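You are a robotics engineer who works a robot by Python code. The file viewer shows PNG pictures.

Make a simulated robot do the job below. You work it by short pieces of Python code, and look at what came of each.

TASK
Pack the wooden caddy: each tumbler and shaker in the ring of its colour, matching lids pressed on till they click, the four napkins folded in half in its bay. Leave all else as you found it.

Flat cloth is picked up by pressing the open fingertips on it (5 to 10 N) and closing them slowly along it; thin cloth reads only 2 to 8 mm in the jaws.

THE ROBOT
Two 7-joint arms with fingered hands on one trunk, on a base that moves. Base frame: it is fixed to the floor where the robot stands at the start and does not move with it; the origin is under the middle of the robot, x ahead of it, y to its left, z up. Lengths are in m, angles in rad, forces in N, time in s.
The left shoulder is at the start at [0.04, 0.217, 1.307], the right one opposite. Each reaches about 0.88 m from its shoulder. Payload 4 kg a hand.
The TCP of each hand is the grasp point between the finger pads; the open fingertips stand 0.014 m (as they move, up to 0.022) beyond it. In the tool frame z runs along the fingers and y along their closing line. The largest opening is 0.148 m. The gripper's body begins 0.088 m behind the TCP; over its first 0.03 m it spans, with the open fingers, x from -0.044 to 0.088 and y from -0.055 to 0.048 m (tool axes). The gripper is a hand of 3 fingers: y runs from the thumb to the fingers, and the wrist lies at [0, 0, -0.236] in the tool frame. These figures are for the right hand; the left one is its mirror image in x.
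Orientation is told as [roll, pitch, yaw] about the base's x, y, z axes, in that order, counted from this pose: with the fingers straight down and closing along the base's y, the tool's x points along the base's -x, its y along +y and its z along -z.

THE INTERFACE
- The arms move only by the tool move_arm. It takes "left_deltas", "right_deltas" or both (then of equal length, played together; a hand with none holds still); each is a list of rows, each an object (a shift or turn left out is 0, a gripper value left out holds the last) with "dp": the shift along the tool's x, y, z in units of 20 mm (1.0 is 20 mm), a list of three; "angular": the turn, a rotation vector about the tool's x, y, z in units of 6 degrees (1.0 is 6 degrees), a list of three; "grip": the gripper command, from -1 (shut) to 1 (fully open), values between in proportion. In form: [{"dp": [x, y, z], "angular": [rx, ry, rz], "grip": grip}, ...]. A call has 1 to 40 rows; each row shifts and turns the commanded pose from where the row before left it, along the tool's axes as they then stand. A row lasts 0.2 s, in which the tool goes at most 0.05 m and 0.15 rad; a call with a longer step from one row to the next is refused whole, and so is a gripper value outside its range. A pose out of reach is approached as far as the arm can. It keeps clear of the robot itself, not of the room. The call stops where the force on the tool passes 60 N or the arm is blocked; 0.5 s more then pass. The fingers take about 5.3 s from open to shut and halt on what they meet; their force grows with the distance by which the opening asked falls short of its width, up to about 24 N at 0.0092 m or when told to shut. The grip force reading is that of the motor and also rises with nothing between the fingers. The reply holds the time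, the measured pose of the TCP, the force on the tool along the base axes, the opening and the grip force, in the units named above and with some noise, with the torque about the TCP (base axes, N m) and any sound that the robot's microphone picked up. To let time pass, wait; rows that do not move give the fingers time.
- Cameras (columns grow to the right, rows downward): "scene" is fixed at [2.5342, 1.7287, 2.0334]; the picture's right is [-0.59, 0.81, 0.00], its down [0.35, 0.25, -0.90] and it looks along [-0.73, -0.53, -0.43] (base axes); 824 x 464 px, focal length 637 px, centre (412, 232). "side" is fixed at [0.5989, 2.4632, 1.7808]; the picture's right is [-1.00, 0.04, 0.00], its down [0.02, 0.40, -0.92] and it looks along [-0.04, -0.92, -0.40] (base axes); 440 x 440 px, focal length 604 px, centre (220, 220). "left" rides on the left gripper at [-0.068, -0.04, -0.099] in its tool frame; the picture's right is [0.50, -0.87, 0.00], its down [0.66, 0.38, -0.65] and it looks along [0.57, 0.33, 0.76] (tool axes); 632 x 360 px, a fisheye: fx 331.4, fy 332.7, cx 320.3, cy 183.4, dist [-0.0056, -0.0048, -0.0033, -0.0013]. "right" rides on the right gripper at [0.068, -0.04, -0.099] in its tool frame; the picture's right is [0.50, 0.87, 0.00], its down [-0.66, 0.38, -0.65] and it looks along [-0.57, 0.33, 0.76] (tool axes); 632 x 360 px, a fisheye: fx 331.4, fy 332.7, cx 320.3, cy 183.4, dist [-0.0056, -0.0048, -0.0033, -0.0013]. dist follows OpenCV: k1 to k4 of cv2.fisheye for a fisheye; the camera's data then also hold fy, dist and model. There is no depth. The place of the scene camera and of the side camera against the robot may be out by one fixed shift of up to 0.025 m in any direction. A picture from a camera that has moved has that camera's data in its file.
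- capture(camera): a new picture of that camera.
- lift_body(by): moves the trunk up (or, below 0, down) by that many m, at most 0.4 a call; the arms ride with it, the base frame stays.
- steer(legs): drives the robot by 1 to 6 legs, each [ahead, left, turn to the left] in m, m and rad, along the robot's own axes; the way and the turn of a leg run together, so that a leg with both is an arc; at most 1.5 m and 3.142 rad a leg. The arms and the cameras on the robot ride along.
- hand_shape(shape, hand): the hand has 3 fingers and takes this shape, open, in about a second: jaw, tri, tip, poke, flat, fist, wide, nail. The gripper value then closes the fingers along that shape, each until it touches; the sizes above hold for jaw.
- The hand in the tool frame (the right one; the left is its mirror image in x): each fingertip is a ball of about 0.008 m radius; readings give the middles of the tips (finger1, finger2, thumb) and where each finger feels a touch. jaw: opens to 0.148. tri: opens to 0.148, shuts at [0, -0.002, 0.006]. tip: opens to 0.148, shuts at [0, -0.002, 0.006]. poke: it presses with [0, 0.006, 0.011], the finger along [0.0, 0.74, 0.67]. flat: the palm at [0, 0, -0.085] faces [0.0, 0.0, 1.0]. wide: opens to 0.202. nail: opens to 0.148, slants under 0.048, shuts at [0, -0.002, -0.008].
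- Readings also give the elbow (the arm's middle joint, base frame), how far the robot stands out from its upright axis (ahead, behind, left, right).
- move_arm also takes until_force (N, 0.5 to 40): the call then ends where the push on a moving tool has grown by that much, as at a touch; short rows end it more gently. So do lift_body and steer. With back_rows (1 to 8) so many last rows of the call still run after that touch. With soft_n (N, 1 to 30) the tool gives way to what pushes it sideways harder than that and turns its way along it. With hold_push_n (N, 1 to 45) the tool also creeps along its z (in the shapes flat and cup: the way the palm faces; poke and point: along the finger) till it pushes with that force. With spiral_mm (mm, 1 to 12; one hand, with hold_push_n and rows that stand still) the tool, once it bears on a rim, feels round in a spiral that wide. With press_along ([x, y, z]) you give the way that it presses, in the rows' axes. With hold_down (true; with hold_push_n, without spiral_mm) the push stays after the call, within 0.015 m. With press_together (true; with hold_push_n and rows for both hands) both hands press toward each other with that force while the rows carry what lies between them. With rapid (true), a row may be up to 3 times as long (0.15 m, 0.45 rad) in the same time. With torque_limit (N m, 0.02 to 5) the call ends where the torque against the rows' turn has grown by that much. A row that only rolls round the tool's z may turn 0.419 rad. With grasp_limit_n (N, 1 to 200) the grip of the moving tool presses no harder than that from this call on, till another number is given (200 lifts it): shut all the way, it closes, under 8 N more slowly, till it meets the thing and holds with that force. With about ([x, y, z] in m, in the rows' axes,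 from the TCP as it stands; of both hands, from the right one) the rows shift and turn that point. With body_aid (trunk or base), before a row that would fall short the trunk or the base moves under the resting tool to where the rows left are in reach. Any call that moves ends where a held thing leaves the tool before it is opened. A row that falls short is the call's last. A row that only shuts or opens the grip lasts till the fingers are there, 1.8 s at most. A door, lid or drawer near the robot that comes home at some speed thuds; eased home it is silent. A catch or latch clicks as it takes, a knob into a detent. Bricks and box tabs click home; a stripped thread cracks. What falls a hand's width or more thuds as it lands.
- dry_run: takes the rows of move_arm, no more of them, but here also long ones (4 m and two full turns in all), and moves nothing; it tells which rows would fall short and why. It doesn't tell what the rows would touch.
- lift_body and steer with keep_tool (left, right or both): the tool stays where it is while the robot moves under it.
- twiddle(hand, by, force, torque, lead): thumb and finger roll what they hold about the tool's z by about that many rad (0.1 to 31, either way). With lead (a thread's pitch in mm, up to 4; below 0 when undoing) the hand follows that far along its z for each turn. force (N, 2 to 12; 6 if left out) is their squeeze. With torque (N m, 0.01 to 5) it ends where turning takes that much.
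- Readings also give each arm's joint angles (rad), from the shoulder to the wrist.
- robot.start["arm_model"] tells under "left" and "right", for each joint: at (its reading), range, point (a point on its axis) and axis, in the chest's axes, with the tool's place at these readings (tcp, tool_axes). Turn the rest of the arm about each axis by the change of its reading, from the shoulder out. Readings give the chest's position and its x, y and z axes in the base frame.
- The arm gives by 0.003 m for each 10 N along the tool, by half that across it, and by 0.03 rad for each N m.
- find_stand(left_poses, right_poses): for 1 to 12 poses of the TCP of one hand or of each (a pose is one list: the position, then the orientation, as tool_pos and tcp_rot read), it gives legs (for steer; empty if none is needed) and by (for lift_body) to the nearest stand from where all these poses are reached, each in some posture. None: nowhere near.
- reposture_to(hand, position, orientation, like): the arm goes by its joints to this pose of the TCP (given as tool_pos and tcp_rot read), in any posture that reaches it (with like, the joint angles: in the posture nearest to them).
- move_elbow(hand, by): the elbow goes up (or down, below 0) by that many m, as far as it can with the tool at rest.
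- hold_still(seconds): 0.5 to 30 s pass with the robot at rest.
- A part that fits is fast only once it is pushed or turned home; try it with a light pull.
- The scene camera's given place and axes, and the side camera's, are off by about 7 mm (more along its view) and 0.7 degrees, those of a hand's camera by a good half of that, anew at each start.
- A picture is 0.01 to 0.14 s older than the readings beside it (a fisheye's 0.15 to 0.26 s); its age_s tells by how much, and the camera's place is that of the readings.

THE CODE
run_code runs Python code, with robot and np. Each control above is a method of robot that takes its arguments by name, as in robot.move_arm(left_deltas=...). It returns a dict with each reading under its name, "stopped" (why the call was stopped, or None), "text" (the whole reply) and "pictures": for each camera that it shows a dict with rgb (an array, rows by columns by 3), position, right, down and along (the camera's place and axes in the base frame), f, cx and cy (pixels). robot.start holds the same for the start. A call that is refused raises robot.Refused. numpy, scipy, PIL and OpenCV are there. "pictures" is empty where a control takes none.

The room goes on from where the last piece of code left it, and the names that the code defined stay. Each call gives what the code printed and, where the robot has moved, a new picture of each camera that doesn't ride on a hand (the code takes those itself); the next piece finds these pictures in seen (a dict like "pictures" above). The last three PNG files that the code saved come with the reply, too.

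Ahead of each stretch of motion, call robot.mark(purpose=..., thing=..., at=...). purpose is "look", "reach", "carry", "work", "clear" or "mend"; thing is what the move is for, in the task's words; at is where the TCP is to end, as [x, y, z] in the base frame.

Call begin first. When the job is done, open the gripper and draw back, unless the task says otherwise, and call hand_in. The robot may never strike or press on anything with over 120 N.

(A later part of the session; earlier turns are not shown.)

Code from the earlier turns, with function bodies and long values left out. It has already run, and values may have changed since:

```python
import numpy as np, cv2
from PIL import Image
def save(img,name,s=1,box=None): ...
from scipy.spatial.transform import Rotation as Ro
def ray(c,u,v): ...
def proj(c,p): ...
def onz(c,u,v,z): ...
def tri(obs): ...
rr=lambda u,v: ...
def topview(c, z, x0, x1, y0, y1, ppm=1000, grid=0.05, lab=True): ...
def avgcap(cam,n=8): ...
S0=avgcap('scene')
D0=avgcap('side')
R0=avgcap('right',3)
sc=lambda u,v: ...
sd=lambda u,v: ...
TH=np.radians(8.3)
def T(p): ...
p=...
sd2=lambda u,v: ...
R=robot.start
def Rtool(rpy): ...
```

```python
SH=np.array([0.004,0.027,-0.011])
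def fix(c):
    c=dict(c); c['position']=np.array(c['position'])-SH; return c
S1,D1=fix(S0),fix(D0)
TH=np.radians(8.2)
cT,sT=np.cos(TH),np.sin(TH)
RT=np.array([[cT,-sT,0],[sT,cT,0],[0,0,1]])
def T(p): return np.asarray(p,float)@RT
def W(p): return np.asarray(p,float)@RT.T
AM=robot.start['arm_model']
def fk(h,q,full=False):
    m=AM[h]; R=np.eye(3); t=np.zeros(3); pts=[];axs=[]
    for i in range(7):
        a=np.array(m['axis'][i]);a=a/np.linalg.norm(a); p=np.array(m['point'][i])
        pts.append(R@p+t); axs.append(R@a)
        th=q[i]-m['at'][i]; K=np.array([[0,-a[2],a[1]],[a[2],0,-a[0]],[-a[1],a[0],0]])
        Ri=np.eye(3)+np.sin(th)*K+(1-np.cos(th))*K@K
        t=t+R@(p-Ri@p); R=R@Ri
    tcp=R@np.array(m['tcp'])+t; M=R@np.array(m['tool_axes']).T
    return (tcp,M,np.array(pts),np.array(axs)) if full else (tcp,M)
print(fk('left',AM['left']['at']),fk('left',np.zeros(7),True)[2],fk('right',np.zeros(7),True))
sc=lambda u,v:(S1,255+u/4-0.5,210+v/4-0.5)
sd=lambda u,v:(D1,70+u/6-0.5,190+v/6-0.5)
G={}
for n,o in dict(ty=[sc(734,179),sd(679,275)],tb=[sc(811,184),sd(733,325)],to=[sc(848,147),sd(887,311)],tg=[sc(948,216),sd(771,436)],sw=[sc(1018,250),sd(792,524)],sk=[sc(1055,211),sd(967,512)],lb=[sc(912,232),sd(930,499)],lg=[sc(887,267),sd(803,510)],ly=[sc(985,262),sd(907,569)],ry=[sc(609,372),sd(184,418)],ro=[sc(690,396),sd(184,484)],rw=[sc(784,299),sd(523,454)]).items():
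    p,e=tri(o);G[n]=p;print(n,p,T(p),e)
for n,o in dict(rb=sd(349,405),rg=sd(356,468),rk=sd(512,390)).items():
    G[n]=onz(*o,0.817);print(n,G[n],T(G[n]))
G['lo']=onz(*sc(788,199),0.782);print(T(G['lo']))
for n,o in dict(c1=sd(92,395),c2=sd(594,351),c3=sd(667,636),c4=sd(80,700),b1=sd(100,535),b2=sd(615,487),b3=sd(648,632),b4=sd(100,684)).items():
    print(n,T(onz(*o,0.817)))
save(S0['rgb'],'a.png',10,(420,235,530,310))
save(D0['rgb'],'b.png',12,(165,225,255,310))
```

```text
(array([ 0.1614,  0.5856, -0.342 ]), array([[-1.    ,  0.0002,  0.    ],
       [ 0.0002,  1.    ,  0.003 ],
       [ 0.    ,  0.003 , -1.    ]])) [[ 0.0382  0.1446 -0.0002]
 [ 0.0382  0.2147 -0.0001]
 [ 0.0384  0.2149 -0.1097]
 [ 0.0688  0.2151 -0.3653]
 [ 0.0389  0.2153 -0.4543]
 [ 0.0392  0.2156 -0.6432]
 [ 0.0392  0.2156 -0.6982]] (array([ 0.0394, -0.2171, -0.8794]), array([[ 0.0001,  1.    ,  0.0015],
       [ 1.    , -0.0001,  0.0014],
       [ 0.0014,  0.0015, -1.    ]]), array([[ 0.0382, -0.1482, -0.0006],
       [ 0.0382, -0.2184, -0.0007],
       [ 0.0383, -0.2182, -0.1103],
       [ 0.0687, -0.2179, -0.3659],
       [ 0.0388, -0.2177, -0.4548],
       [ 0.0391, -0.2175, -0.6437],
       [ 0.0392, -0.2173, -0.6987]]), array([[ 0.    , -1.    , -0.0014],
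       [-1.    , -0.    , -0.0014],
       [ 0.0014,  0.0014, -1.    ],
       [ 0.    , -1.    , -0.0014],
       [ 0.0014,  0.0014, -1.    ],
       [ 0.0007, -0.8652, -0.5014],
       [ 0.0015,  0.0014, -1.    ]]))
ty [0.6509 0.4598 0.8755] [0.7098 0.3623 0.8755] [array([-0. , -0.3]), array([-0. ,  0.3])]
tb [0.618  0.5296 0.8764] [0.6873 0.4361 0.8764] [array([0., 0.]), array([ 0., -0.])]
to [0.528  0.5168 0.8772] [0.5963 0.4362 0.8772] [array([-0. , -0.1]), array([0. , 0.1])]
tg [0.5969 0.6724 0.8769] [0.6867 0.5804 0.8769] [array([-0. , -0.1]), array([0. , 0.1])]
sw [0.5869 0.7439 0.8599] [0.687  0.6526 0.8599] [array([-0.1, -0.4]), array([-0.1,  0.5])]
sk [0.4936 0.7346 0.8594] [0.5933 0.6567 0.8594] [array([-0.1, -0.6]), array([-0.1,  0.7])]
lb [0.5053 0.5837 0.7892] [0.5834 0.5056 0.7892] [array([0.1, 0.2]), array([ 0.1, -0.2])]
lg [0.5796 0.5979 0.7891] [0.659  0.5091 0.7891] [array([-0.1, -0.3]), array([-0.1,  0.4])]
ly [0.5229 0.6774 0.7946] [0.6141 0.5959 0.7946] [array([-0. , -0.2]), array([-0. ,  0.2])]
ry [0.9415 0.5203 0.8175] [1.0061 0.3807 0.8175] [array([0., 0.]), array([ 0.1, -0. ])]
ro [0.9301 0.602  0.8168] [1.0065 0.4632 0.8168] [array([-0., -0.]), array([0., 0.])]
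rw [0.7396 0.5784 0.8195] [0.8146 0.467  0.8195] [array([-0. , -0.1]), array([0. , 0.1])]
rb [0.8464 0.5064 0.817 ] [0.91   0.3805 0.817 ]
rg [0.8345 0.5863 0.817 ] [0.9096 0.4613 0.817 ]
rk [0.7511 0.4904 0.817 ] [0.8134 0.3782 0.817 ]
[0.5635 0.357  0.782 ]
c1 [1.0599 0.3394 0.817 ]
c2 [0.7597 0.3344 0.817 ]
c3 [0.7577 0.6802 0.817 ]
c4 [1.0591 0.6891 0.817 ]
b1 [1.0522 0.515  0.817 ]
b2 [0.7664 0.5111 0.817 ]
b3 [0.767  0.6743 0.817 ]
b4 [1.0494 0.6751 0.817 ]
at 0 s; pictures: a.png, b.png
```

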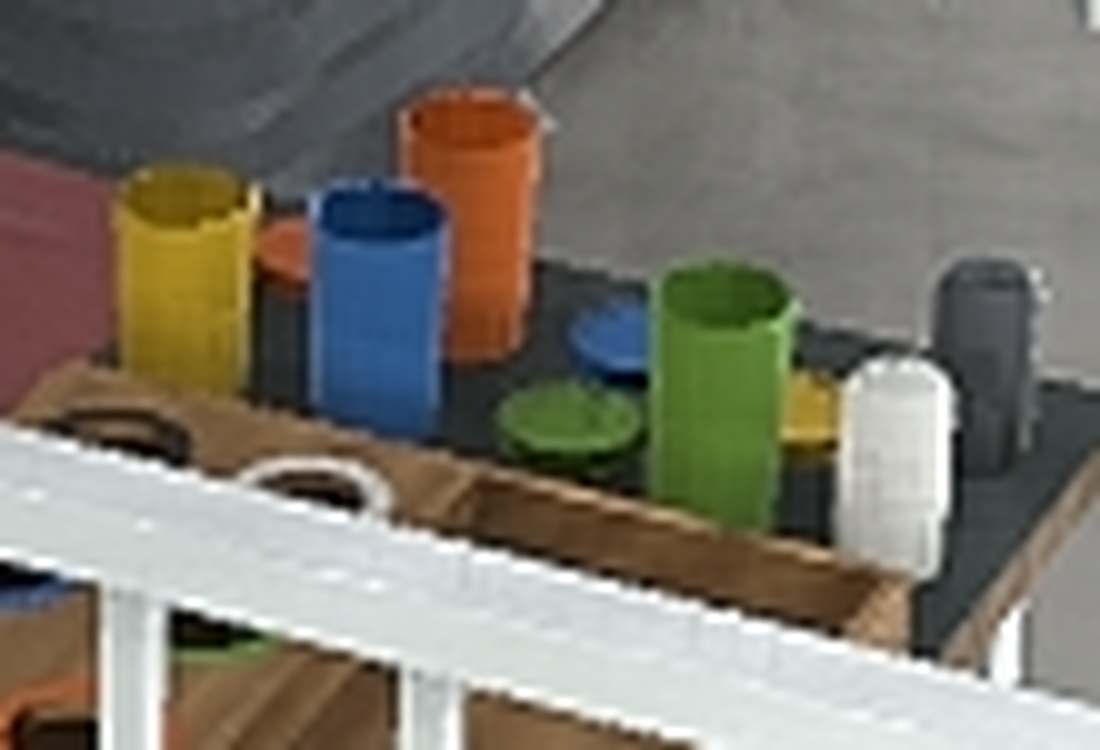

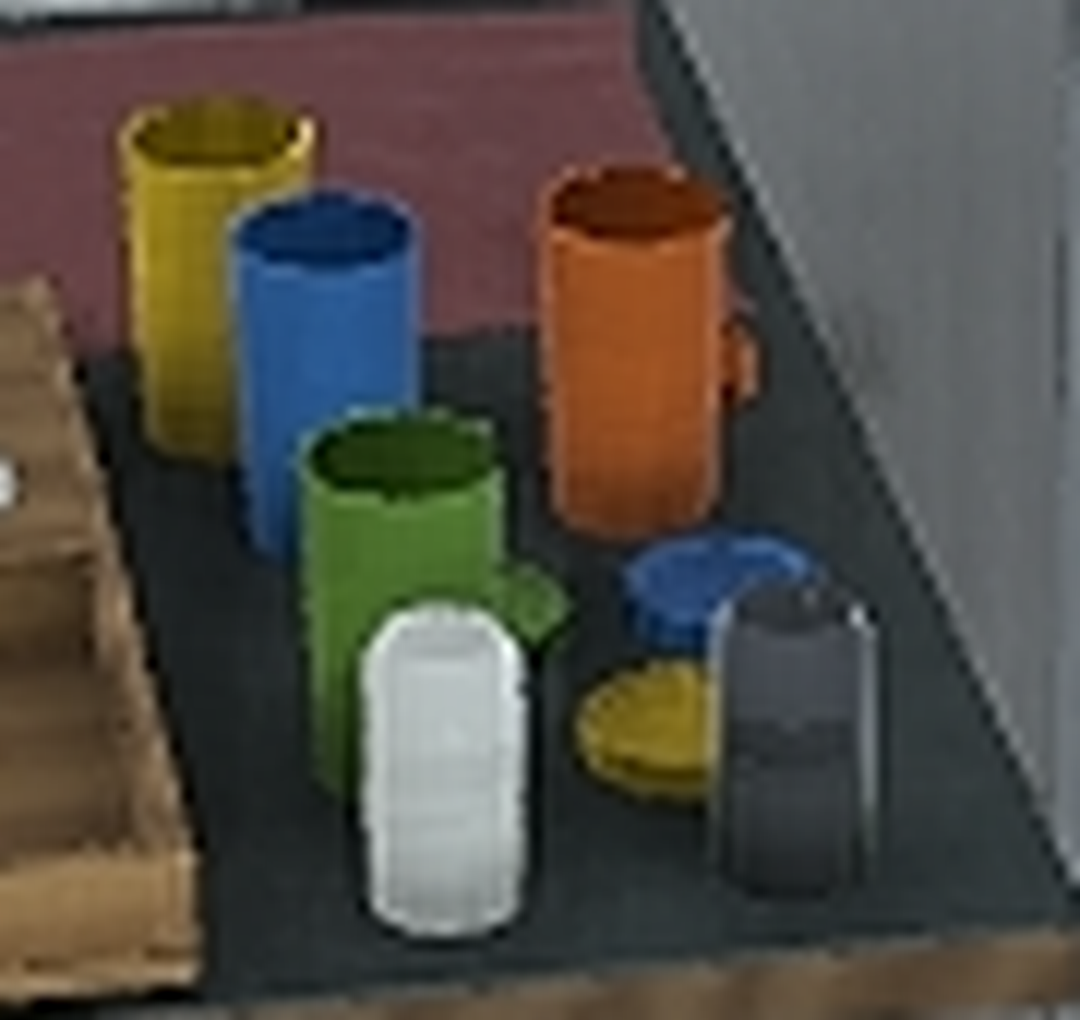

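```python
def rrect(x0,x1,b,r,z,n=8):
    pts=[]
    for cx,cy,a0 in [(x1-r,b-r,0),(x0+r,b-r,90),(x0+r,-b+r,180),(x1-r,-b+r,270)]:
        for a in np.radians(np.linspace(a0,a0+90,n)): pts.append([cx+r*np.cos(a),cy+r*np.sin(a),z])
    return np.array(pts)
def overlay(c,curves,box=None,s=4,name='a.png',cols=None,pts=None):
    if box is None: box=(0,0,c['rgb'].shape[1],c['rgb'].shape[0])
    im=np.array(Image.fromarray(c['rgb']).crop(box).resize((int((box[2]-box[0])*s),int((box[3]-box[1])*s)),Image.BICUBIC))
    for i,cv in enumerate(curves):
        uv=(proj(c,cv)+0.5-np.array(box[:2]))*s-0.5
        cv2.polylines(im,[np.round(uv*16).astype(np.int32)],True,cols[i] if cols else (255,0,255),1,cv2.LINE_AA,4)
    if pts is not None:
        for p in pts:
            uv=(proj(c,p)+0.5-np.array(box[:2]))*s-0.5
            cv2.drawMarker(im,tuple(int(round(x)) for x in uv),(0,255,255),cv2.MARKER_CROSS,9,1)
    if name: Image.fromarray(im).save(name)
    return im
def circ(p,r,n=48):
    a=np.linspace(0,2*np.pi,n,endpoint=False); return np.asarray(p)+np.stack([r*np.cos(a),r*np.sin(a),0*a],-1)
cv=[rrect(-0.185,0.185,0.15,0.06,z) for z in (1.19,0.76,0.35)]+[circ([0,0,0.3],0.28)]
overlay(S1,cv,(350,60,520,360),3.5,'a.png');overlay(D1,cv,(240,50,420,400),3,'b.png')
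```

```text
at 0 s; pictures: a.png, b.png
```

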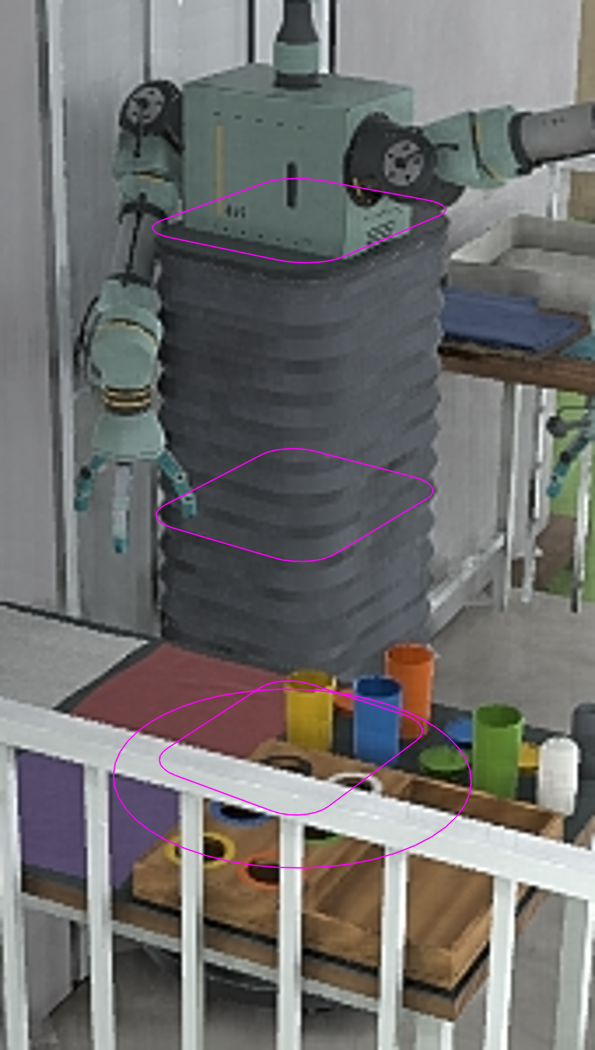

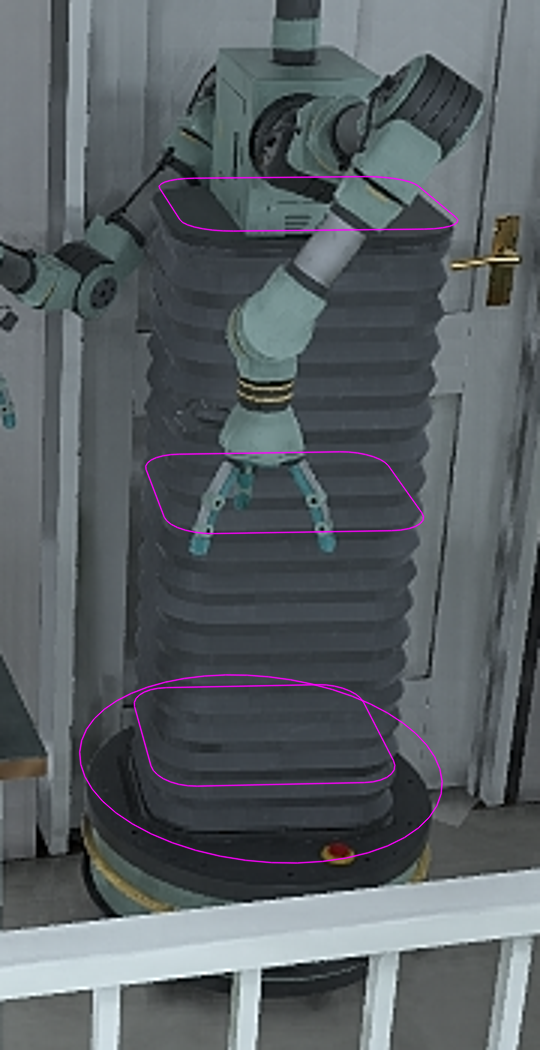

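```python
def Rz(a): return np.array([[np.cos(a),-np.sin(a),0],[np.sin(a),np.cos(a),0],[0,0,1]])
def down(yaw): return Rz(yaw)@np.diag([-1,1,-1.])
def rpy_of(M): return Ro.from_matrix(M@np.diag([-1,1,-1.])).as_euler('xyz')
def rel(pT,st):
    # table coords -> robot-relative for stance st=(u,v,psi)
    return Rz(-st[2])@(np.asarray(pT)-[st[0],st[1],0])
tg=dict(ty=(0.71,0.362,0.86),tyup=(0.71,0.362,0.99),to=(0.596,0.436,0.86),toup=(0.596,0.436,0.99),sk=(0.593,0.657,0.84),sw=(0.687,0.653,0.84),lo=(0.5635,0.357,0.785),lb=(0.583,0.506,0.785),ry=(1.006,0.381,0.865),ro=(1.006,0.463,0.865),roup=(1.006,0.463,0.95))
def ext(psi): return 0.125*abs(np.cos(psi))+0.10*abs(np.sin(psi))+0.07
for psid,vb in [(-30,0.3),(-45,0.3),(-45,0.45),(-45,0.55),(-60,0.5),(-60,0.6),(-35,0.45)]:
    psi=np.radians(psid); st=(0.493-ext(psi),vb,psi)
    sh=np.array([st[0],st[1],0])+Rz(psi)@[0.038,0.215,1.25]
    print(psid,vb,np.round(st,3),'shoulder',sh,{k:round(float(np.linalg.norm(np.array(p)+[0,0,0.236]-sh)),2) for k,p in tg.items()})
    poses=[list(rel(p,st)+[0,0,0.057])+[0,0,-1.0] for k,p in tg.items()]
    r=robot.find_stand(left_poses=[[float(x) for x in p] for p in poses]); print('   ',r if r is None else r['text'])
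```

```text
-30 0.3 [ 0.265  0.3   -0.524] shoulder [0.4052 0.4672 1.25  ] {'ty': 0.36, 'tyup': 0.32, 'to': 0.25, 'toup': 0.19, 'sk': 0.32, 'sw': 0.38, 'lo': 0.3, 'lb': 0.29, 'ry': 0.63, 'ro': 0.62, 'roup': 0.6}
    legs: [[-0.15, 0.6, 0.0], [0.0, 0.0, -1.047]]
by: 0.0
-45 0.3 [ 0.264  0.3   -0.785] shoulder [0.4428 0.4252 1.25  ] {'ty': 0.31, 'tyup': 0.28, 'to': 0.22, 'toup': 0.16, 'sk': 0.33, 'sw': 0.38, 'lo': 0.27, 'lb': 0.28, 'ry': 0.58, 'ro': 0.58, 'roup': 0.57}
    legs: None
by: None
-45 0.45 [ 0.264  0.45  -0.785] shoulder [0.4428 0.5752 1.25  ] {'ty': 0.37, 'tyup': 0.34, 'to': 0.26, 'toup': 0.21, 'sk': 0.24, 'sw': 0.31, 'lo': 0.34, 'lb': 0.28, 'ry': 0.61, 'ro': 0.59, 'roup': 0.58}
    legs: [[-0.075, 0.525, 0.0], [0.0, 0.0, -1.047]]
by: -0.4
-45 0.55 [ 0.264  0.55  -0.785] shoulder [0.4428 0.6752 1.25  ] {'ty': 0.44, 'tyup': 0.41, 'to': 0.32, 'toup': 0.29, 'sk': 0.23, 'sw': 0.3, 'lo': 0.41, 'lb': 0.32, 'ry': 0.65, 'ro': 0.62, 'roup': 0.61}
    legs: [[0.0, 0.45, 0.0], [0.0, 0.0, -1.047]]
by: -0.4
-60 0.5 [ 0.274  0.5   -1.047] shoulder [0.4791 0.5746 1.25  ] {'ty': 0.35, 'tyup': 0.31, 'to': 0.24, 'toup': 0.18, 'sk': 0.22, 'sw': 0.28, 'lo': 0.33, 'lb': 0.26, 'ry': 0.58, 'ro': 0.56, 'roup': 0.54}
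    legs: None
by: None
-60 0.6 [ 0.274  0.6   -1.047] shoulder [0.4791 0.6746 1.25  ] {'ty': 0.42, 'tyup': 0.39, 'to': 0.31, 'toup': 0.27, 'sk': 0.21, 'sw': 0.27, 'lo': 0.4, 'lb': 0.3, 'ry': 0.62, 'ro': 0.59, 'roup': 0.57}
    legs: [[-0.15, 0.525, 0.0], [0.0, 0.0, -1.047]]
by: 0.0
-35 0.45 [ 0.263  0.45  -0.611] shoulder [0.4177 0.6043 1.25  ] {'ty': 0.41, 'tyup': 0.38, 'to': 0.29, 'toup': 0.25, 'sk': 0.25, 'sw': 0.32, 'lo': 0.37, 'lb': 0.3, 'ry': 0.65, 'ro': 0.62, 'roup': 0.61}
    legs: [[0.0, 0.675, 0.0], [0.0, 0.0, -1.571]]
by: 0.0
at 0 s; pictures: scene, side
```

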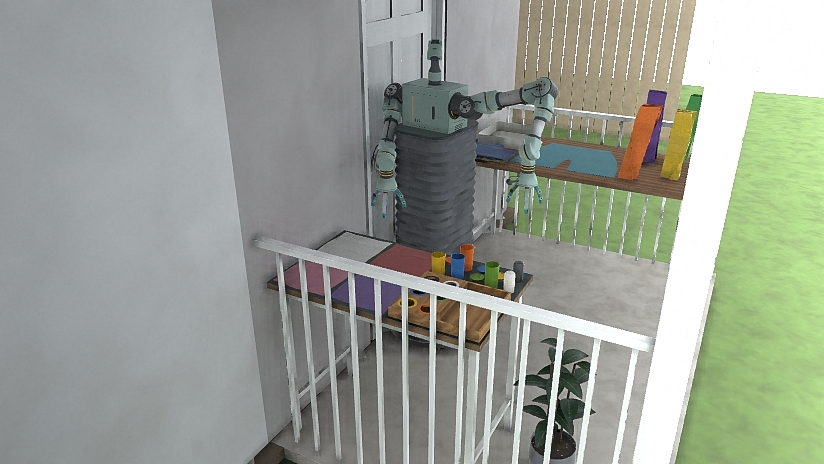

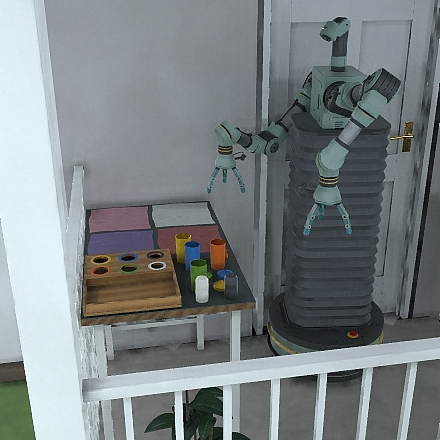

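```python
def rotax(a,th):
    a=np.asarray(a,float);a=a/np.linalg.norm(a);K=np.array([[0,-a[2],a[1]],[a[2],0,-a[0]],[-a[1],a[0],0]])
    return np.eye(3)+np.sin(th)*K+(1-np.cos(th))*K@K
RNG=np.array(AM['right']['range'])
def ik(h,p,M,q0,elb=None,it=60,wq=0.0):
    # damped LS in chest frame; elb = optional wanted elbow height (chest frame)
    q=np.array(q0,float)
    for k in range(it):
        t,R,pts,ax=fk(h,q,True)
        e=np.r_[p-t,Ro.from_matrix(M@R.T).as_rotvec()*0.3]
        J=np.r_[np.cross(ax,t-pts).T,ax.T*0.3]
        if elb is not None:
            Je=np.zeros(7);Je[:3]=np.cross(ax[:3],pts[3]-pts[:3])[:,2]
            e=np.r_[e,0.1*(elb-pts[3][2])];J=np.r_[J,0.1*Je[None]]
        dq=J.T@np.linalg.solve(J@J.T+1e-5*np.eye(len(e)),e)
        n=np.abs(dq).max()
        if n>0.3: dq*=0.3/n
        q=np.clip(q+dq,RNG[:,0]+0.01,RNG[:,1]-0.01)
        if n<1e-4: break
    t,R,pts,ax=fk(h,q,True)
    return q,np.linalg.norm(p-t),np.linalg.norm(Ro.from_matrix(M@R.T).as_rotvec()),pts
tg=dict(ty=(0.71,0.362,0.855),tyup=(0.71,0.362,0.95),to=(0.596,0.436,0.855),toup=(0.596,0.436,0.94),sk=(0.593,0.657,0.84),sw=(0.687,0.653,0.84),lo=(0.5635,0.357,0.785),loup=(0.5635,0.357,0.83),lb=(0.583,0.506,0.785),ry=(1.006,0.381,0.865),ro=(1.006,0.463,0.865),roup=(1.006,0.463,0.95))
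for psid,vb,zs in [(45,0.33,1.307),(55,0.33,1.307),(55,0.28,1.307),(65,0.3,1.307),(65,0.25,1.307),(80,0.25,1.307),(80,0.2,1.307)]:
    psi=np.radians(psid); st=(0.493-ext(psi),vb,psi)
    sh=np.array([st[0],st[1],0])+Rz(psi)@[0.038,-0.218,zs]
    print(psid,vb,np.round(st,3),'shoulder',sh,{k:round(float(np.linalg.norm(np.array(p)+[0,0,0.236]-sh)),3) for k,p in tg.items()})
    print('     rel',{k:np.round(rel(p,st)[:2],2).tolist() for k,p in tg.items() if k in('ty','to','sk','lo','lb','ry','ro')})
```

```text
45 0.33 [0.264 0.33  0.785] shoulder [0.4449 0.2027 1.307 ] {'ty': 0.377, 'tyup': 0.332, 'to': 0.352, 'toup': 0.307, 'sk': 0.531, 'sw': 0.561, 'lo': 0.346, 'loup': 0.31, 'lb': 0.439, 'ry': 0.624, 'ro': 0.652, 'roup': 0.63}
     rel {'ty': [0.34, -0.29], 'to': [0.31, -0.16], 'sk': [0.46, -0.0], 'lo': [0.23, -0.19], 'lb': [0.35, -0.1], 'ry': [0.56, -0.49], 'ro': [0.62, -0.43]}
55 0.33 [0.269 0.33  0.96 ] shoulder [0.4698 0.2361 1.307 ] {'ty': 0.347, 'tyup': 0.297, 'to': 0.32, 'toup': 0.27, 'sk': 0.496, 'sw': 0.524, 'lo': 0.324, 'loup': 0.285, 'lb': 0.409, 'ry': 0.592, 'ro': 0.618, 'roup': 0.595}
     rel {'ty': [0.28, -0.34], 'to': [0.27, -0.21], 'sk': [0.45, -0.08], 'lo': [0.19, -0.23], 'lb': [0.32, -0.16], 'ry': [0.46, -0.57], 'ro': [0.53, -0.53]}
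55 0.28 [0.269 0.28  0.96 ] shoulder [0.4698 0.1861 1.307 ] {'ty': 0.368, 'tyup': 0.321, 'to': 0.354, 'toup': 0.309, 'sk': 0.539, 'sw': 0.564, 'lo': 0.346, 'loup': 0.31, 'lb': 0.444, 'ry': 0.607, 'ro': 0.638, 'roup': 0.616}
     rel {'ty': [0.32, -0.31], 'to': [0.32, -0.18], 'sk': [0.49, -0.05], 'lo': [0.23, -0.2], 'lb': [0.37, -0.13], 'ry': [0.51, -0.55], 'ro': [0.57, -0.5]}
65 0.3 [0.28  0.3   1.134] shoulder [0.4932 0.2423 1.307 ] {'ty': 0.329, 'tyup': 0.276, 'to': 0.308, 'toup': 0.255, 'sk': 0.485, 'sw': 0.51, 'lo': 0.316, 'loup': 0.276, 'lb': 0.399, 'ry': 0.57, 'ro': 0.595, 'roup': 0.571}
     rel {'ty': [0.24, -0.36], 'to': [0.26, -0.23], 'sk': [0.46, -0.13], 'lo': [0.17, -0.23], 'lb': [0.31, -0.19], 'ry': [0.38, -0.62], 'ro': [0.45, -0.59]}
65 0.25 [0.28  0.25  1.134] shoulder [0.4932 0.1923 1.307 ] {'ty': 0.35, 'tyup': 0.301, 'to': 0.341, 'toup': 0.295, 'sk': 0.528, 'sw': 0.551, 'lo': 0.337, 'loup': 0.3, 'lb': 0.434, 'ry': 0.584, 'ro': 0.615, 'roup': 0.592}
     rel {'ty': [0.28, -0.34], 'to': [0.3, -0.21], 'sk': [0.5, -0.11], 'lo': [0.22, -0.21], 'lb': [0.36, -0.17], 'ry': [0.43, -0.6], 'ro': [0.5, -0.57]}
80 0.25 [0.303 0.25  1.396] shoulder [0.5241 0.2496 1.307 ] {'ty': 0.306, 'tyup': 0.249, 'to': 0.294, 'toup': 0.239, 'sk': 0.473, 'sw': 0.493, 'lo': 0.308, 'loup': 0.267, 'lb': 0.389, 'ry': 0.54, 'ro': 0.566, 'roup': 0.541}
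     rel {'ty': [0.18, -0.38], 'to': [0.23, -0.26], 'sk': [0.45, -0.22], 'lo': [0.15, -0.24], 'lb': [0.3, -0.23], 'ry': [0.25, -0.67], 'ro': [0.33, -0.66]}
80 0.2 [0.303 0.2   1.396] shoulder [0.5241 0.1996 1.307 ] {'ty': 0.328, 'tyup': 0.275, 'to': 0.328, 'toup': 0.28, 'sk': 0.517, 'sw': 0.534, 'lo': 0.329, 'loup': 0.291, 'lb': 0.423, 'ry': 0.555, 'ro': 0.587, 'roup': 0.562}
     rel {'ty': [0.23, -0.37], 'to': [0.28, -0.25], 'sk': [0.5, -0.21], 'lo': [0.2, -0.23], 'lb': [0.35, -0.22], 'ry': [0.3, -0.66], 'ro': [0.38, -0.65]}
at 0 s; pictures: none, as the robot has not moved
```

```python
from scipy.spatial.transform import Slerp
from scipy.interpolate import PchipInterpolator
ST={'r':robot.start}
def pose(h,r=None):
    r=r or ST['r']; return np.array(r[h+'_tool_pos']),Rtool(r[h+'_tcp_rot'])
def torows(p0,M0,seq):
    rows=[];p,M=np.array(p0,float),M0
    for (q,N,g) in seq:
        row={'dp':[float(x) for x in M.T@(q-p)/0.02],'angular':[float(x) for x in Ro.from_matrix(M.T@N).as_rotvec()/np.radians(6)]}
        if g is not None: row['grip']=float(g)
        rows.append(row);p,M=np.array(q,float),N
    return rows
stA=(0.27,0.22,np.radians(70))
p0,M0=pose('right')
for yawT in (30,-90):
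    M=down(np.radians(yawT)-stA[2])
    seq=[(rel((0.68,0.45,0.98),stA),down((np.radians(yawT)-stA[2])/2),None)]+[(rel(tg[k],stA),M,None) for k in ['tyup','ty','ry','ro','roup','toup','to','sk','sw','lb','loup','lo']]
    r=robot.dry_run(right_deltas=torows(p0,M0,seq)); print(yawT,r['text'],r.keys())
    for elb in (0.05,-0.05):
        q=np.array([0.5,1.2,-1.0,1.9,0,1.5,0])
        for k in ['tyup','ty','ry','ro','toup','to','sk','lo']:
            pc=rel(tg[k],stA)-[0,0,1.307]
            q,e1,e2,pts=ik('right',pc,M,q,elb=elb)
            print(' ',k,np.round(q,2),round(e1,3),round(e2,3),pts[3])
print(onz(S1,560,175,0.8),onz(S1,680,195,0.8))
```

```text
30 every row is in reach
right fingertips at the last pose, as now bent (base frame): [[0.2, -0.152, 0.779], [0.309, -0.244, 0.778], [0.175, -0.292, 0.778]] dict_keys(['stopped', 'text', 'every row is in reach', 'right fingertips at the last pose, as now bent (base frame)', 'pictures'])
  tyup [-1.14  1.25  2.08  2.5  -2.06  1.53  2.74] 0.423 1.186 [-0.0486 -0.5736 -0.025 ]
  ty [-1.14  2.35  0.14  2.22 -2.6   0.71  2.99] 0.084 0.862 [ 0.2865 -0.4756  0.0802]
  ry [-1.14  2.36 -0.3   1.11  0.12  0.71  1.03] 0.138 0.249 [ 0.2807 -0.4815  0.0786]
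  ro [-1.14  2.48 -0.27  0.96  0.09  0.84  1.13] 0.192 0.324 [ 0.3068 -0.4505  0.0904]
  toup [-1.14  2.41  0.64  2.4   1.4  -1.09  1.16] 0.076 0.168 [ 0.3061 -0.4493  0.0954]
  to [-1.14  2.56  0.25  2.26  0.74 -0.66  1.61] 0.117 0.311 [ 0.3306 -0.4144  0.1012]
  sk [-1.14  2.56  0.41  1.61  1.99 -0.45  0.36] 0.22 0.508 [ 0.3323 -0.4106  0.1036]
  lo [-1.14  2.56 -0.22  2.48 -0.07 -1.34  2.93] 0.259 0.897 [ 0.3237 -0.426   0.0978]
  tyup [ 0.92  1.41 -1.35  2.36 -2.43  1.61  2.78] 0.0 0.0 [ 0.1128 -0.5738 -0.05  ]
  ty [ 1.32  1.25 -2.15  2.18 -2.5   1.17  2.99] 0.0 0.097 [ 0.1679 -0.5575 -0.0505]
  ry [ 1.35  1.2  -2.06  1.02 -1.53  1.1   1.71] 0.0 0.0 [ 0.1886 -0.549  -0.05  ]
  ro [ 1.47  0.87 -2.56  0.72 -0.92  1.04  1.52] 0.01 0.025 [ 0.2823 -0.4872 -0.0503]
  toup [ 1.4   0.94 -1.92  2.38 -2.47  1.58  2.99] 0.0 0.322 [ 0.2714 -0.4966 -0.0512]
  to [ 1.45  0.78 -2.31  2.21 -2.53  1.19  2.99] 0.0 0.607 [ 0.3093 -0.4593 -0.0534]
  sk [ 1.48  0.34 -2.26  1.37 -1.77  1.    2.99] 0.0 0.042 [ 0.3871 -0.3191 -0.0501]
  lo [ 1.46  0.38 -2.56  2.35 -2.85  1.03  2.99] 0.117 1.371 [ 0.3795 -0.3368 -0.0626]
-90 right hand would fall short: row 7, 8 (row 7: joint 7 at its end (1 is at the shoulder); short by 0.041 m and 0.0 rad; another posture of the arm reaches the last pose; with body_aid the robot looks for a place from which the rows are in reach)
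right fingertips at the last pose, as now bent (base frame): [[0.309, -0.244, 0.778], [0.175, -0.292, 0.778], [0.2, -0.152, 0.779]] dict_keys(['stopped', 'text', 'right hand would fall short', 'right fingertips at the last pose, as now bent (base frame)', 'pictures'])
  tyup [-0.08  1.72 -0.06  2.5   2.85  1.94 -1.31] 0.343 1.231 [ 0.0723 -0.5799  0.0488]
  ty [-1.14  2.56 -0.15  2.21  2.85  0.47  0.58] 0.075 0.217 [ 0.3249 -0.4243  0.0979]
  ry [-1.14  2.31 -0.16  1.09  2.85 -0.67  0.59] 0.131 0.402 [ 0.2707 -0.4919  0.073 ]
  ro [-1.14  2.45 -0.14  0.93  2.85 -0.82  0.76] 0.2 0.477 [ 0.3032 -0.4556  0.0879]
  toup [-1.14  2.43  0.65  2.4   1.41 -1.13  2.99] 0.078 0.328 [ 0.3099 -0.4439  0.0974]
  to [-1.14  2.56  0.31  2.28  0.91 -0.8   2.99] 0.127 0.527 [ 0.3313 -0.4129  0.1021]
  sk [-1.14  2.56  0.41  1.61  1.99 -0.45  2.45] 0.22 0.508 [ 0.3323 -0.4106  0.1036]
  lo [-1.14  2.56 -0.07  2.48  0.48 -1.21  2.99] 0.246 1.09 [ 0.3262 -0.4224  0.0982]
  tyup [ 0.04  1.44 -0.15  2.5   2.85  2.13 -1.57] 0.253 0.987 [ 0.0698 -0.5799 -0.0519]
  ty [ 1.22  1.33 -1.88  2.46  2.85  1.48 -1.11] 0.19 0.85 [ 0.1422 -0.5665 -0.0492]
  ry [ 0.79  1.39 -0.96  1.7   2.85  1.72 -2.16] 0.276 1.184 [ 0.1151 -0.5729 -0.0531]
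  ro [ 1.19  1.2  -1.34  1.52  2.85  1.73 -2.14] 0.28 1.2 [ 0.1882 -0.5485 -0.0541]
  toup [ 1.32  1.06 -1.54  2.5   2.85  2.07 -1.03] 0.248 0.96 [ 0.2381 -0.5214 -0.0515]
  to [ 1.45  0.85 -2.16  2.47  2.85  1.47 -0.59] 0.184 0.826 [ 0.2943 -0.4761 -0.0491]
  sk [ 1.44  0.53 -1.83  1.96  2.85  1.56 -0.91] 0.265 1.164 [ 0.3637 -0.379  -0.0513]
  lo [ 1.51  0.45 -2.56  2.41  2.85  1.1   0.28] 0.208 0.571 [ 0.3724 -0.3621 -0.0454]
[-0.6664  0.3956  0.8   ] [-0.7561  1.021   0.8   ]
at 0 s; pictures: scene, side
```

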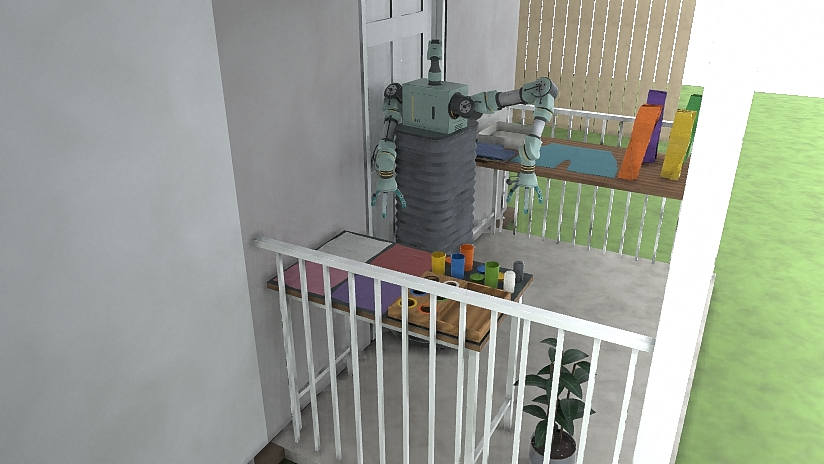

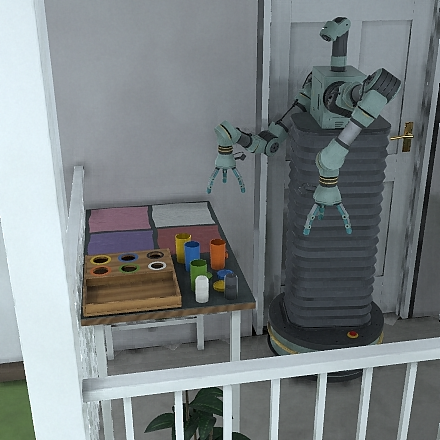

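```python
def follow(h,q,way,st,zs=1.307,elb=None,n=6,pr=True):
    # way: list of (name,pT,MT) in table frame
    out=[]
    for name,pT,MT in way:
        pc=rel(pT,st)-[0,0,zs]; Mc=Rz(-st[2])@MT
        t0,R0_=fk(h,q); sl=Slerp([0,1],Ro.from_matrix([R0_,Mc])); worst=0
        e0=fk(h,q,True)[2][3][2]
        for s in np.linspace(0,1,n+1)[1:]:
            q,e1,e2,pts=ik(h,t0+(pc-t0)*s,sl(s).as_matrix(),q,elb=None if elb is None else e0+(elb-e0)*s,it=25)
            worst=max(worst,e1+0.1*e2)
        E=Rz(st[2])@pts[3]+[st[0],st[1],zs]
        mg=np.minimum(q-RNG[:,0],RNG[:,1]-q)
        if pr: print('  %-5s'%name,np.round(q,2),'err %.3f'%worst,'margin %.2f(j%d)'%(mg.min(),mg.argmin()+1),'elbow',np.round(E,2))
        out.append((q,worst,E))
    return out
qR=np.array(ST['r']['right_joint angles'])
for elb in (None,-0.1,-0.04):
    print(elb)
    M=down(np.radians(30))
    follow('right',qR,[('mid',(0.68,0.45,0.98),M)]+[(k,tg[k],M) for k in ['tyup','ty','ry','ro','roup','toup','to','sk','sw','lb','loup','lo']],stA,elb=elb)
def tcurve(pts): return np.array([W(p) for p in pts])
cv=[tcurve([(1.068,-0.24,0.975),(1.112,-0.24,0.975),(1.112,1.3,0.975),(1.068,1.3,0.975)]),tcurve([(0.523,-0.215,0.772),(1.072,-0.215,0.772),(1.072,0.695,0.772),(0.523,0.695,0.772)])]
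overlay(S1,cv,(245,220,665,370),3,'a.png');overlay(D1,cv,(50,150,270,420),4,'b.png')
```

```text
None
  mid   [ 0.55  0.94 -0.57  2.24  2.2  -2.54  1.09] err 0.000 margin 0.27(j4) elbow [0.8  0.22 1.12]
  tyup  [ 0.    1.02 -0.11  2.36  2.02 -2.42  0.8 ] err 0.000 margin 0.15(j4) elbow [0.79 0.1  1.11]
  ty    [-0.15  0.68  0.01  2.18  1.67 -2.46  0.46] err 0.000 margin 0.33(j4) elbow [0.7  0.09 1.02]
  ry    [ 0.44  0.77  0.26  1.02  1.26 -2.13 -0.69] err 0.000 margin 0.73(j6) elbow [0.78 0.22 1.09]
  ro    [ 0.74  0.69  0.07  0.71  1.07 -1.96 -0.78] err 0.000 margin 0.68(j4) elbow [0.78 0.3  1.12]
  roup  [ 0.77  0.7   0.18  0.94  1.26 -2.39 -0.51] err 0.000 margin 0.47(j6) elbow [0.79 0.3  1.13]
  toup  [ 0.51  0.79 -0.75  2.38  2.11 -2.62  1.38] err 0.000 margin 0.13(j4) elbow [0.77 0.24 1.08]
  to    [ 0.15  0.56 -0.48  2.21  1.75 -2.66  1.01] err 0.000 margin 0.20(j6) elbow [0.69 0.19 1.  ]
  sk    [ 0.59  0.12 -0.42  1.37  1.24 -2.39  0.43] err 0.000 margin 0.47(j6) elbow [0.6  0.38 1.02]
  sw    [ 0.66  0.26 -0.36  1.23  1.23 -2.25  0.18] err 0.000 margin 0.62(j6) elbow [0.65 0.38 1.04]
  lb    [ 0.18  0.29 -0.39  1.84  1.26 -2.4   0.51] err 0.000 margin 0.46(j6) elbow [0.61 0.23 0.96]
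  loup  [-0.17  0.48 -0.36  2.37  1.51 -2.64  0.87] err 0.000 margin 0.14(j4) elbow [0.63 0.1  0.98]
  lo    [-0.25  0.4  -0.31  2.24  1.19 -2.36  0.51] err 0.000 margin 0.27(j4) elbow [0.6  0.08 0.97]
-0.1
  mid   [ 0.94  1.12 -1.12  2.24  1.94 -2.    0.85] err 0.000 margin 0.27(j4) elbow [0.84 0.22 1.21]
  tyup  [ 0.28  1.31 -0.6   2.36  1.76 -1.86  0.63] err 0.000 margin 0.15(j4) elbow [0.83 0.11 1.21]
  ty    [ 0.65  1.29 -1.33  2.18  1.38 -1.42  0.51] err 0.000 margin 0.33(j4) elbow [0.84 0.14 1.21]
  ry    [ 0.81  1.21 -1.15  1.02  1.9  -1.4  -0.7 ] err 0.000 margin 0.96(j5) elbow [0.84 0.18 1.21]
  ro    [ 1.11  0.98 -1.51  0.71  2.04 -1.38 -0.77] err 0.000 margin 0.68(j4) elbow [0.83 0.28 1.21]
  roup  [ 0.96  1.05 -0.87  0.94  1.83 -1.85 -0.49] err 0.000 margin 0.91(j4) elbow [0.84 0.24 1.21]
  toup  [ 1.13  0.97 -1.57  2.38  1.7  -1.82  1.13] err 0.000 margin 0.13(j4) elbow [0.83 0.28 1.21]
  to    [ 1.22  0.88 -1.98  2.21  1.35 -1.42  1.03] err 0.000 margin 0.30(j4) elbow [0.82 0.31 1.21]
  sk    [ 1.31  0.44 -1.9   1.37  1.76 -1.29  0.5 ] err 0.000 margin 0.66(j3) elbow [0.72 0.45 1.21]
  sw    [ 1.29  0.56 -1.85  1.23  1.83 -1.28  0.22] err 0.000 margin 0.71(j3) elbow [0.75 0.42 1.21]
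  lb    [ 1.31  0.59 -2.24  1.84  1.32 -1.04  0.93] err 0.000 margin 0.32(j3) elbow [0.76 0.4  1.21]
  loup  [ 1.28  0.78 -2.37  2.37  0.99 -1.33  1.42] err 0.000 margin 0.14(j4) elbow [0.8  0.34 1.21]
  lo    [ 1.33  0.6  -2.56  2.24  0.77 -1.1   1.59] err 0.038 margin 0.01(j3) elbow [0.77 0.39 1.21]
-0.04
  mid   [ 1.36  1.15 -1.66  2.24  1.84 -1.69  0.76] err 0.000 margin 0.27(j4) elbow [0.85 0.23 1.27]
  tyup  [ 1.11  1.41 -1.57  2.36  1.65 -1.57  0.59] err 0.000 margin 0.15(j4) elbow [0.85 0.13 1.27]
  ty    [ 1.44  1.23 -2.29  2.18  1.26 -1.11  0.61] err 0.000 margin 0.28(j3) elbow [0.85 0.2  1.27]
  ry    [ 1.45  1.17 -2.25  1.02  2.29 -1.03 -0.89] err 0.000 margin 0.31(j3) elbow [0.85 0.22 1.27]
  ro    [ 1.51  0.85 -2.56  0.73  2.85 -1.02 -1.1 ] err 0.065 margin 0.01(j3) elbow [0.82 0.33 1.27]
  roup  [ 1.39  1.11 -1.74  0.94  2.13 -1.5  -0.62] err 0.000 margin 0.73(j5) elbow [0.85 0.25 1.27]
  toup  [ 1.46  0.93 -1.99  2.38  1.59 -1.52  1.1 ] err 0.000 margin 0.13(j4) elbow [0.83 0.31 1.27]
  to    [ 1.51  0.74 -2.4   2.21  1.22 -1.11  1.14] err 0.000 margin 0.17(j3) elbow [0.8  0.37 1.27]
  sk    [ 1.52  0.31 -2.34  1.37  1.95 -0.93  0.4 ] err 0.000 margin 0.23(j3) elbow [0.7  0.48 1.27]
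  sw    [ 1.52  0.43 -2.38  1.23  2.1  -0.91  0.07] err 0.000 margin 0.19(j3) elbow [0.73 0.45 1.27]
  lb    [ 1.53  0.36 -2.56  1.85  1.19 -0.65  1.11] err 0.063 margin 0.01(j3) elbow [0.71 0.47 1.27]
  loup  [ 1.53  0.51 -2.56  2.41  0.73 -1.08  1.75] err 0.126 margin 0.01(j3) elbow [0.75 0.43 1.27]
  lo    [ 1.54  0.35 -2.56  2.36  0.49 -0.96  2.  ] err 0.235 margin 0.01(j3) elbow [0.71 0.47 1.27]
at 0 s; pictures: a.png, b.png
```

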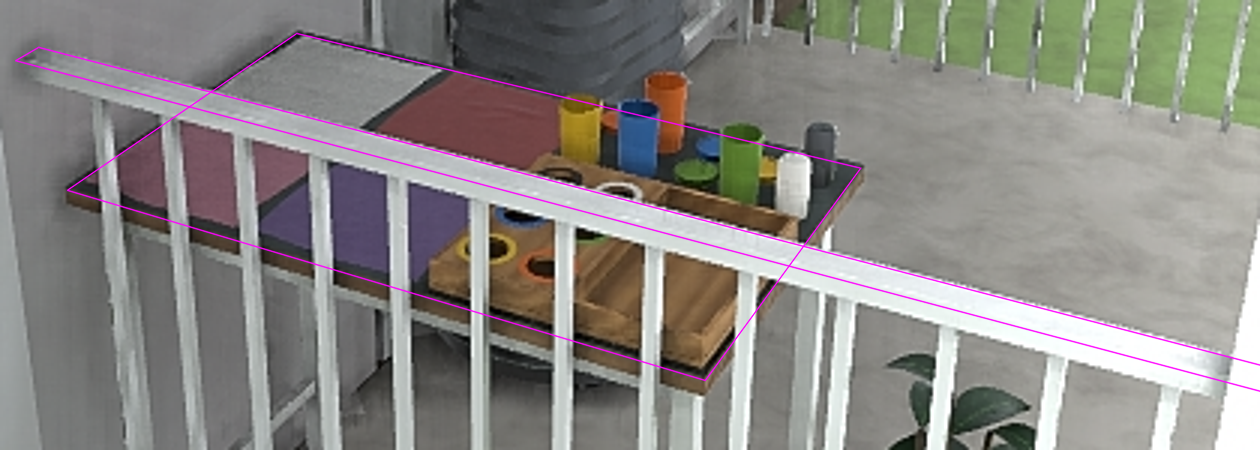

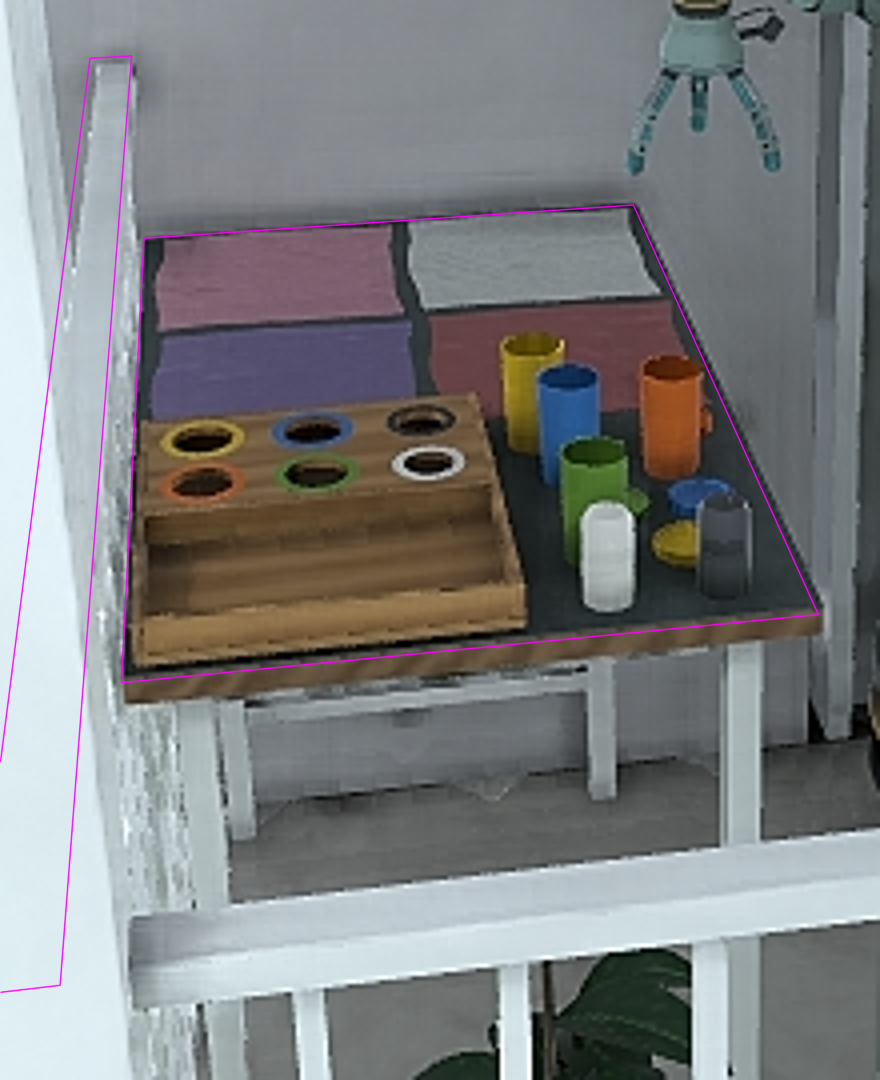

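```python
LOG=[]
def upd(r,show=True,hands=('right',)):
    ST['r']={**ST['r'],**r}; LOG.append({k:v for k,v in r.items() if k!='pictures'})
    if show:
        s=ST['r']; print('t',s['time'],'stopped:',r.get('stopped'),'| base',s['robot x, y, heading'],'chest z',s['chest position'][2])
        for h in hands:
            print(' ',h,'T',T(s[h+'_tool_pos']),'rpy',np.round(np.degrees(np.array(s[h+'_tcp_rot'])-[0,0,TH]),1),'F',s[h+'_ft_force'],'M',s[h+'_moment'],'w',s[h+'_width'],'gf',s[h+'_finger_force'],'q',s[h+'_joint angles'],'elb',np.round(T(s[h+'_elbow']),2))
        extra={k:v for k,v in r.items() if k not in robot.start and k!='pictures'}
        if extra: print('  extra',extra)
    return r
def mark(purpose,thing,pT): robot.mark(purpose=purpose,thing=thing,at=[float(x) for x in W(pT)])
def leg(frm,to):
    d=Rz(-frm[2])[:2,:2]@(np.array(to[:2])-frm[:2]); th=to[2]-frm[2]
    k=1 if abs(th)<1e-6 else (th/2)/np.sin(th/2)
    a=k*Rz(-th/2)[:2,:2]@d; return [float(a[0]),float(a[1]),float(th)]
def stW(st): p=W([st[0],st[1],0]); return np.array([p[0],p[1],st[2]+TH])
def base(): return np.array(ST['r']['robot x, y, heading'])
def baseT(): b=base(); p=T([b[0],b[1],0]); return np.array([p[0],p[1],b[2]-TH])
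goal=stW(stA); mid=np.array([0.125,0.13,np.radians(38.2)])
print(goal,leg(base(),mid))
mark('reach','yellow tumbler',(0.71,0.362,0.86))
r=upd(robot.steer(legs=[leg(base(),mid)]))
print(r['text'],list(r['pictures']))
C={}
C['a']=avgcap('right',3); save(C['a']['rgb'],'a.png',2)
```

```text
[0.2359 0.2563 1.3648] [0.1661811916984359, 0.08408506642423683, 0.6747157742618339]
t 3.0 stopped: None | base [0.124, 0.138, 0.701] chest z 1.3067
  right T [0.5216 0.4279 0.921 ] rpy [-0.2  0.3 31.5] F [-0.2, 1.6, -0.6] M [-0.27, -0.04, -0.01] w 0.148 gf 0.0 q [0.757, -0.197, -0.733, 1.34, 1.555, -2.705, 0.442] elb [0.47 0.17 1.06]
time: 3.0
left_tool_pos: [-0.1221, 0.6951, 0.9628]
left_tcp_rot: [-0.002, 0.004, 0.693]
left_ft_force: [0.0, 0.1, -0.1]
left_moment: [-0.01, 0.0, 0.0]
left_width: 0.148
left_finger_force: 0.1
left_shape: jaw
left_fingertips: [[-0.0714, 0.0412, 0.0059], [0.0708, 0.0411, 0.006], [-0.0004, -0.0814, 0.0062]]
left_joint angles: [0.347, 2.005, -1.3, 2.005, -1.656, 0.689, -1.724]
left_elbow: [-0.228, 0.57, 1.429]
right_tool_pos: [0.4552, 0.4979, 0.921]
right_tcp_rot: [-0.004, 0.005, 0.693]
right_ft_force: [-0.2, 1.6, -0.6]
right_moment: [-0.27, -0.04, -0.01]
right_width: 0.148
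right_finger_force: 0.0
right_shape: jaw
right_fingertips: [[0.0715, 0.0411, 0.0063], [-0.0708, 0.041, 0.0056], [0.0, -0.0825, 0.0063]]
right_joint angles: [0.757, -0.197, -0.733, 1.34, 1.555, -2.705, 0.442]
right_elbow: [0.438, 0.232, 1.064]
trunk travel left (down, up): [-0.476, 0.03]
robot x, y, heading: [0.124, 0.138, 0.701]
stands out: [0.56, 0.28, 0.65, 0.28]
chest position: [0.1282, 0.142, 1.3067]
chest axes: [[0.7689, 0.6394, -0.0031], [-0.6394, 0.7689, -0.0026], [0.0007, 0.004, 1.0]] []
at 3 s; pictures: scene, side, a.png
```

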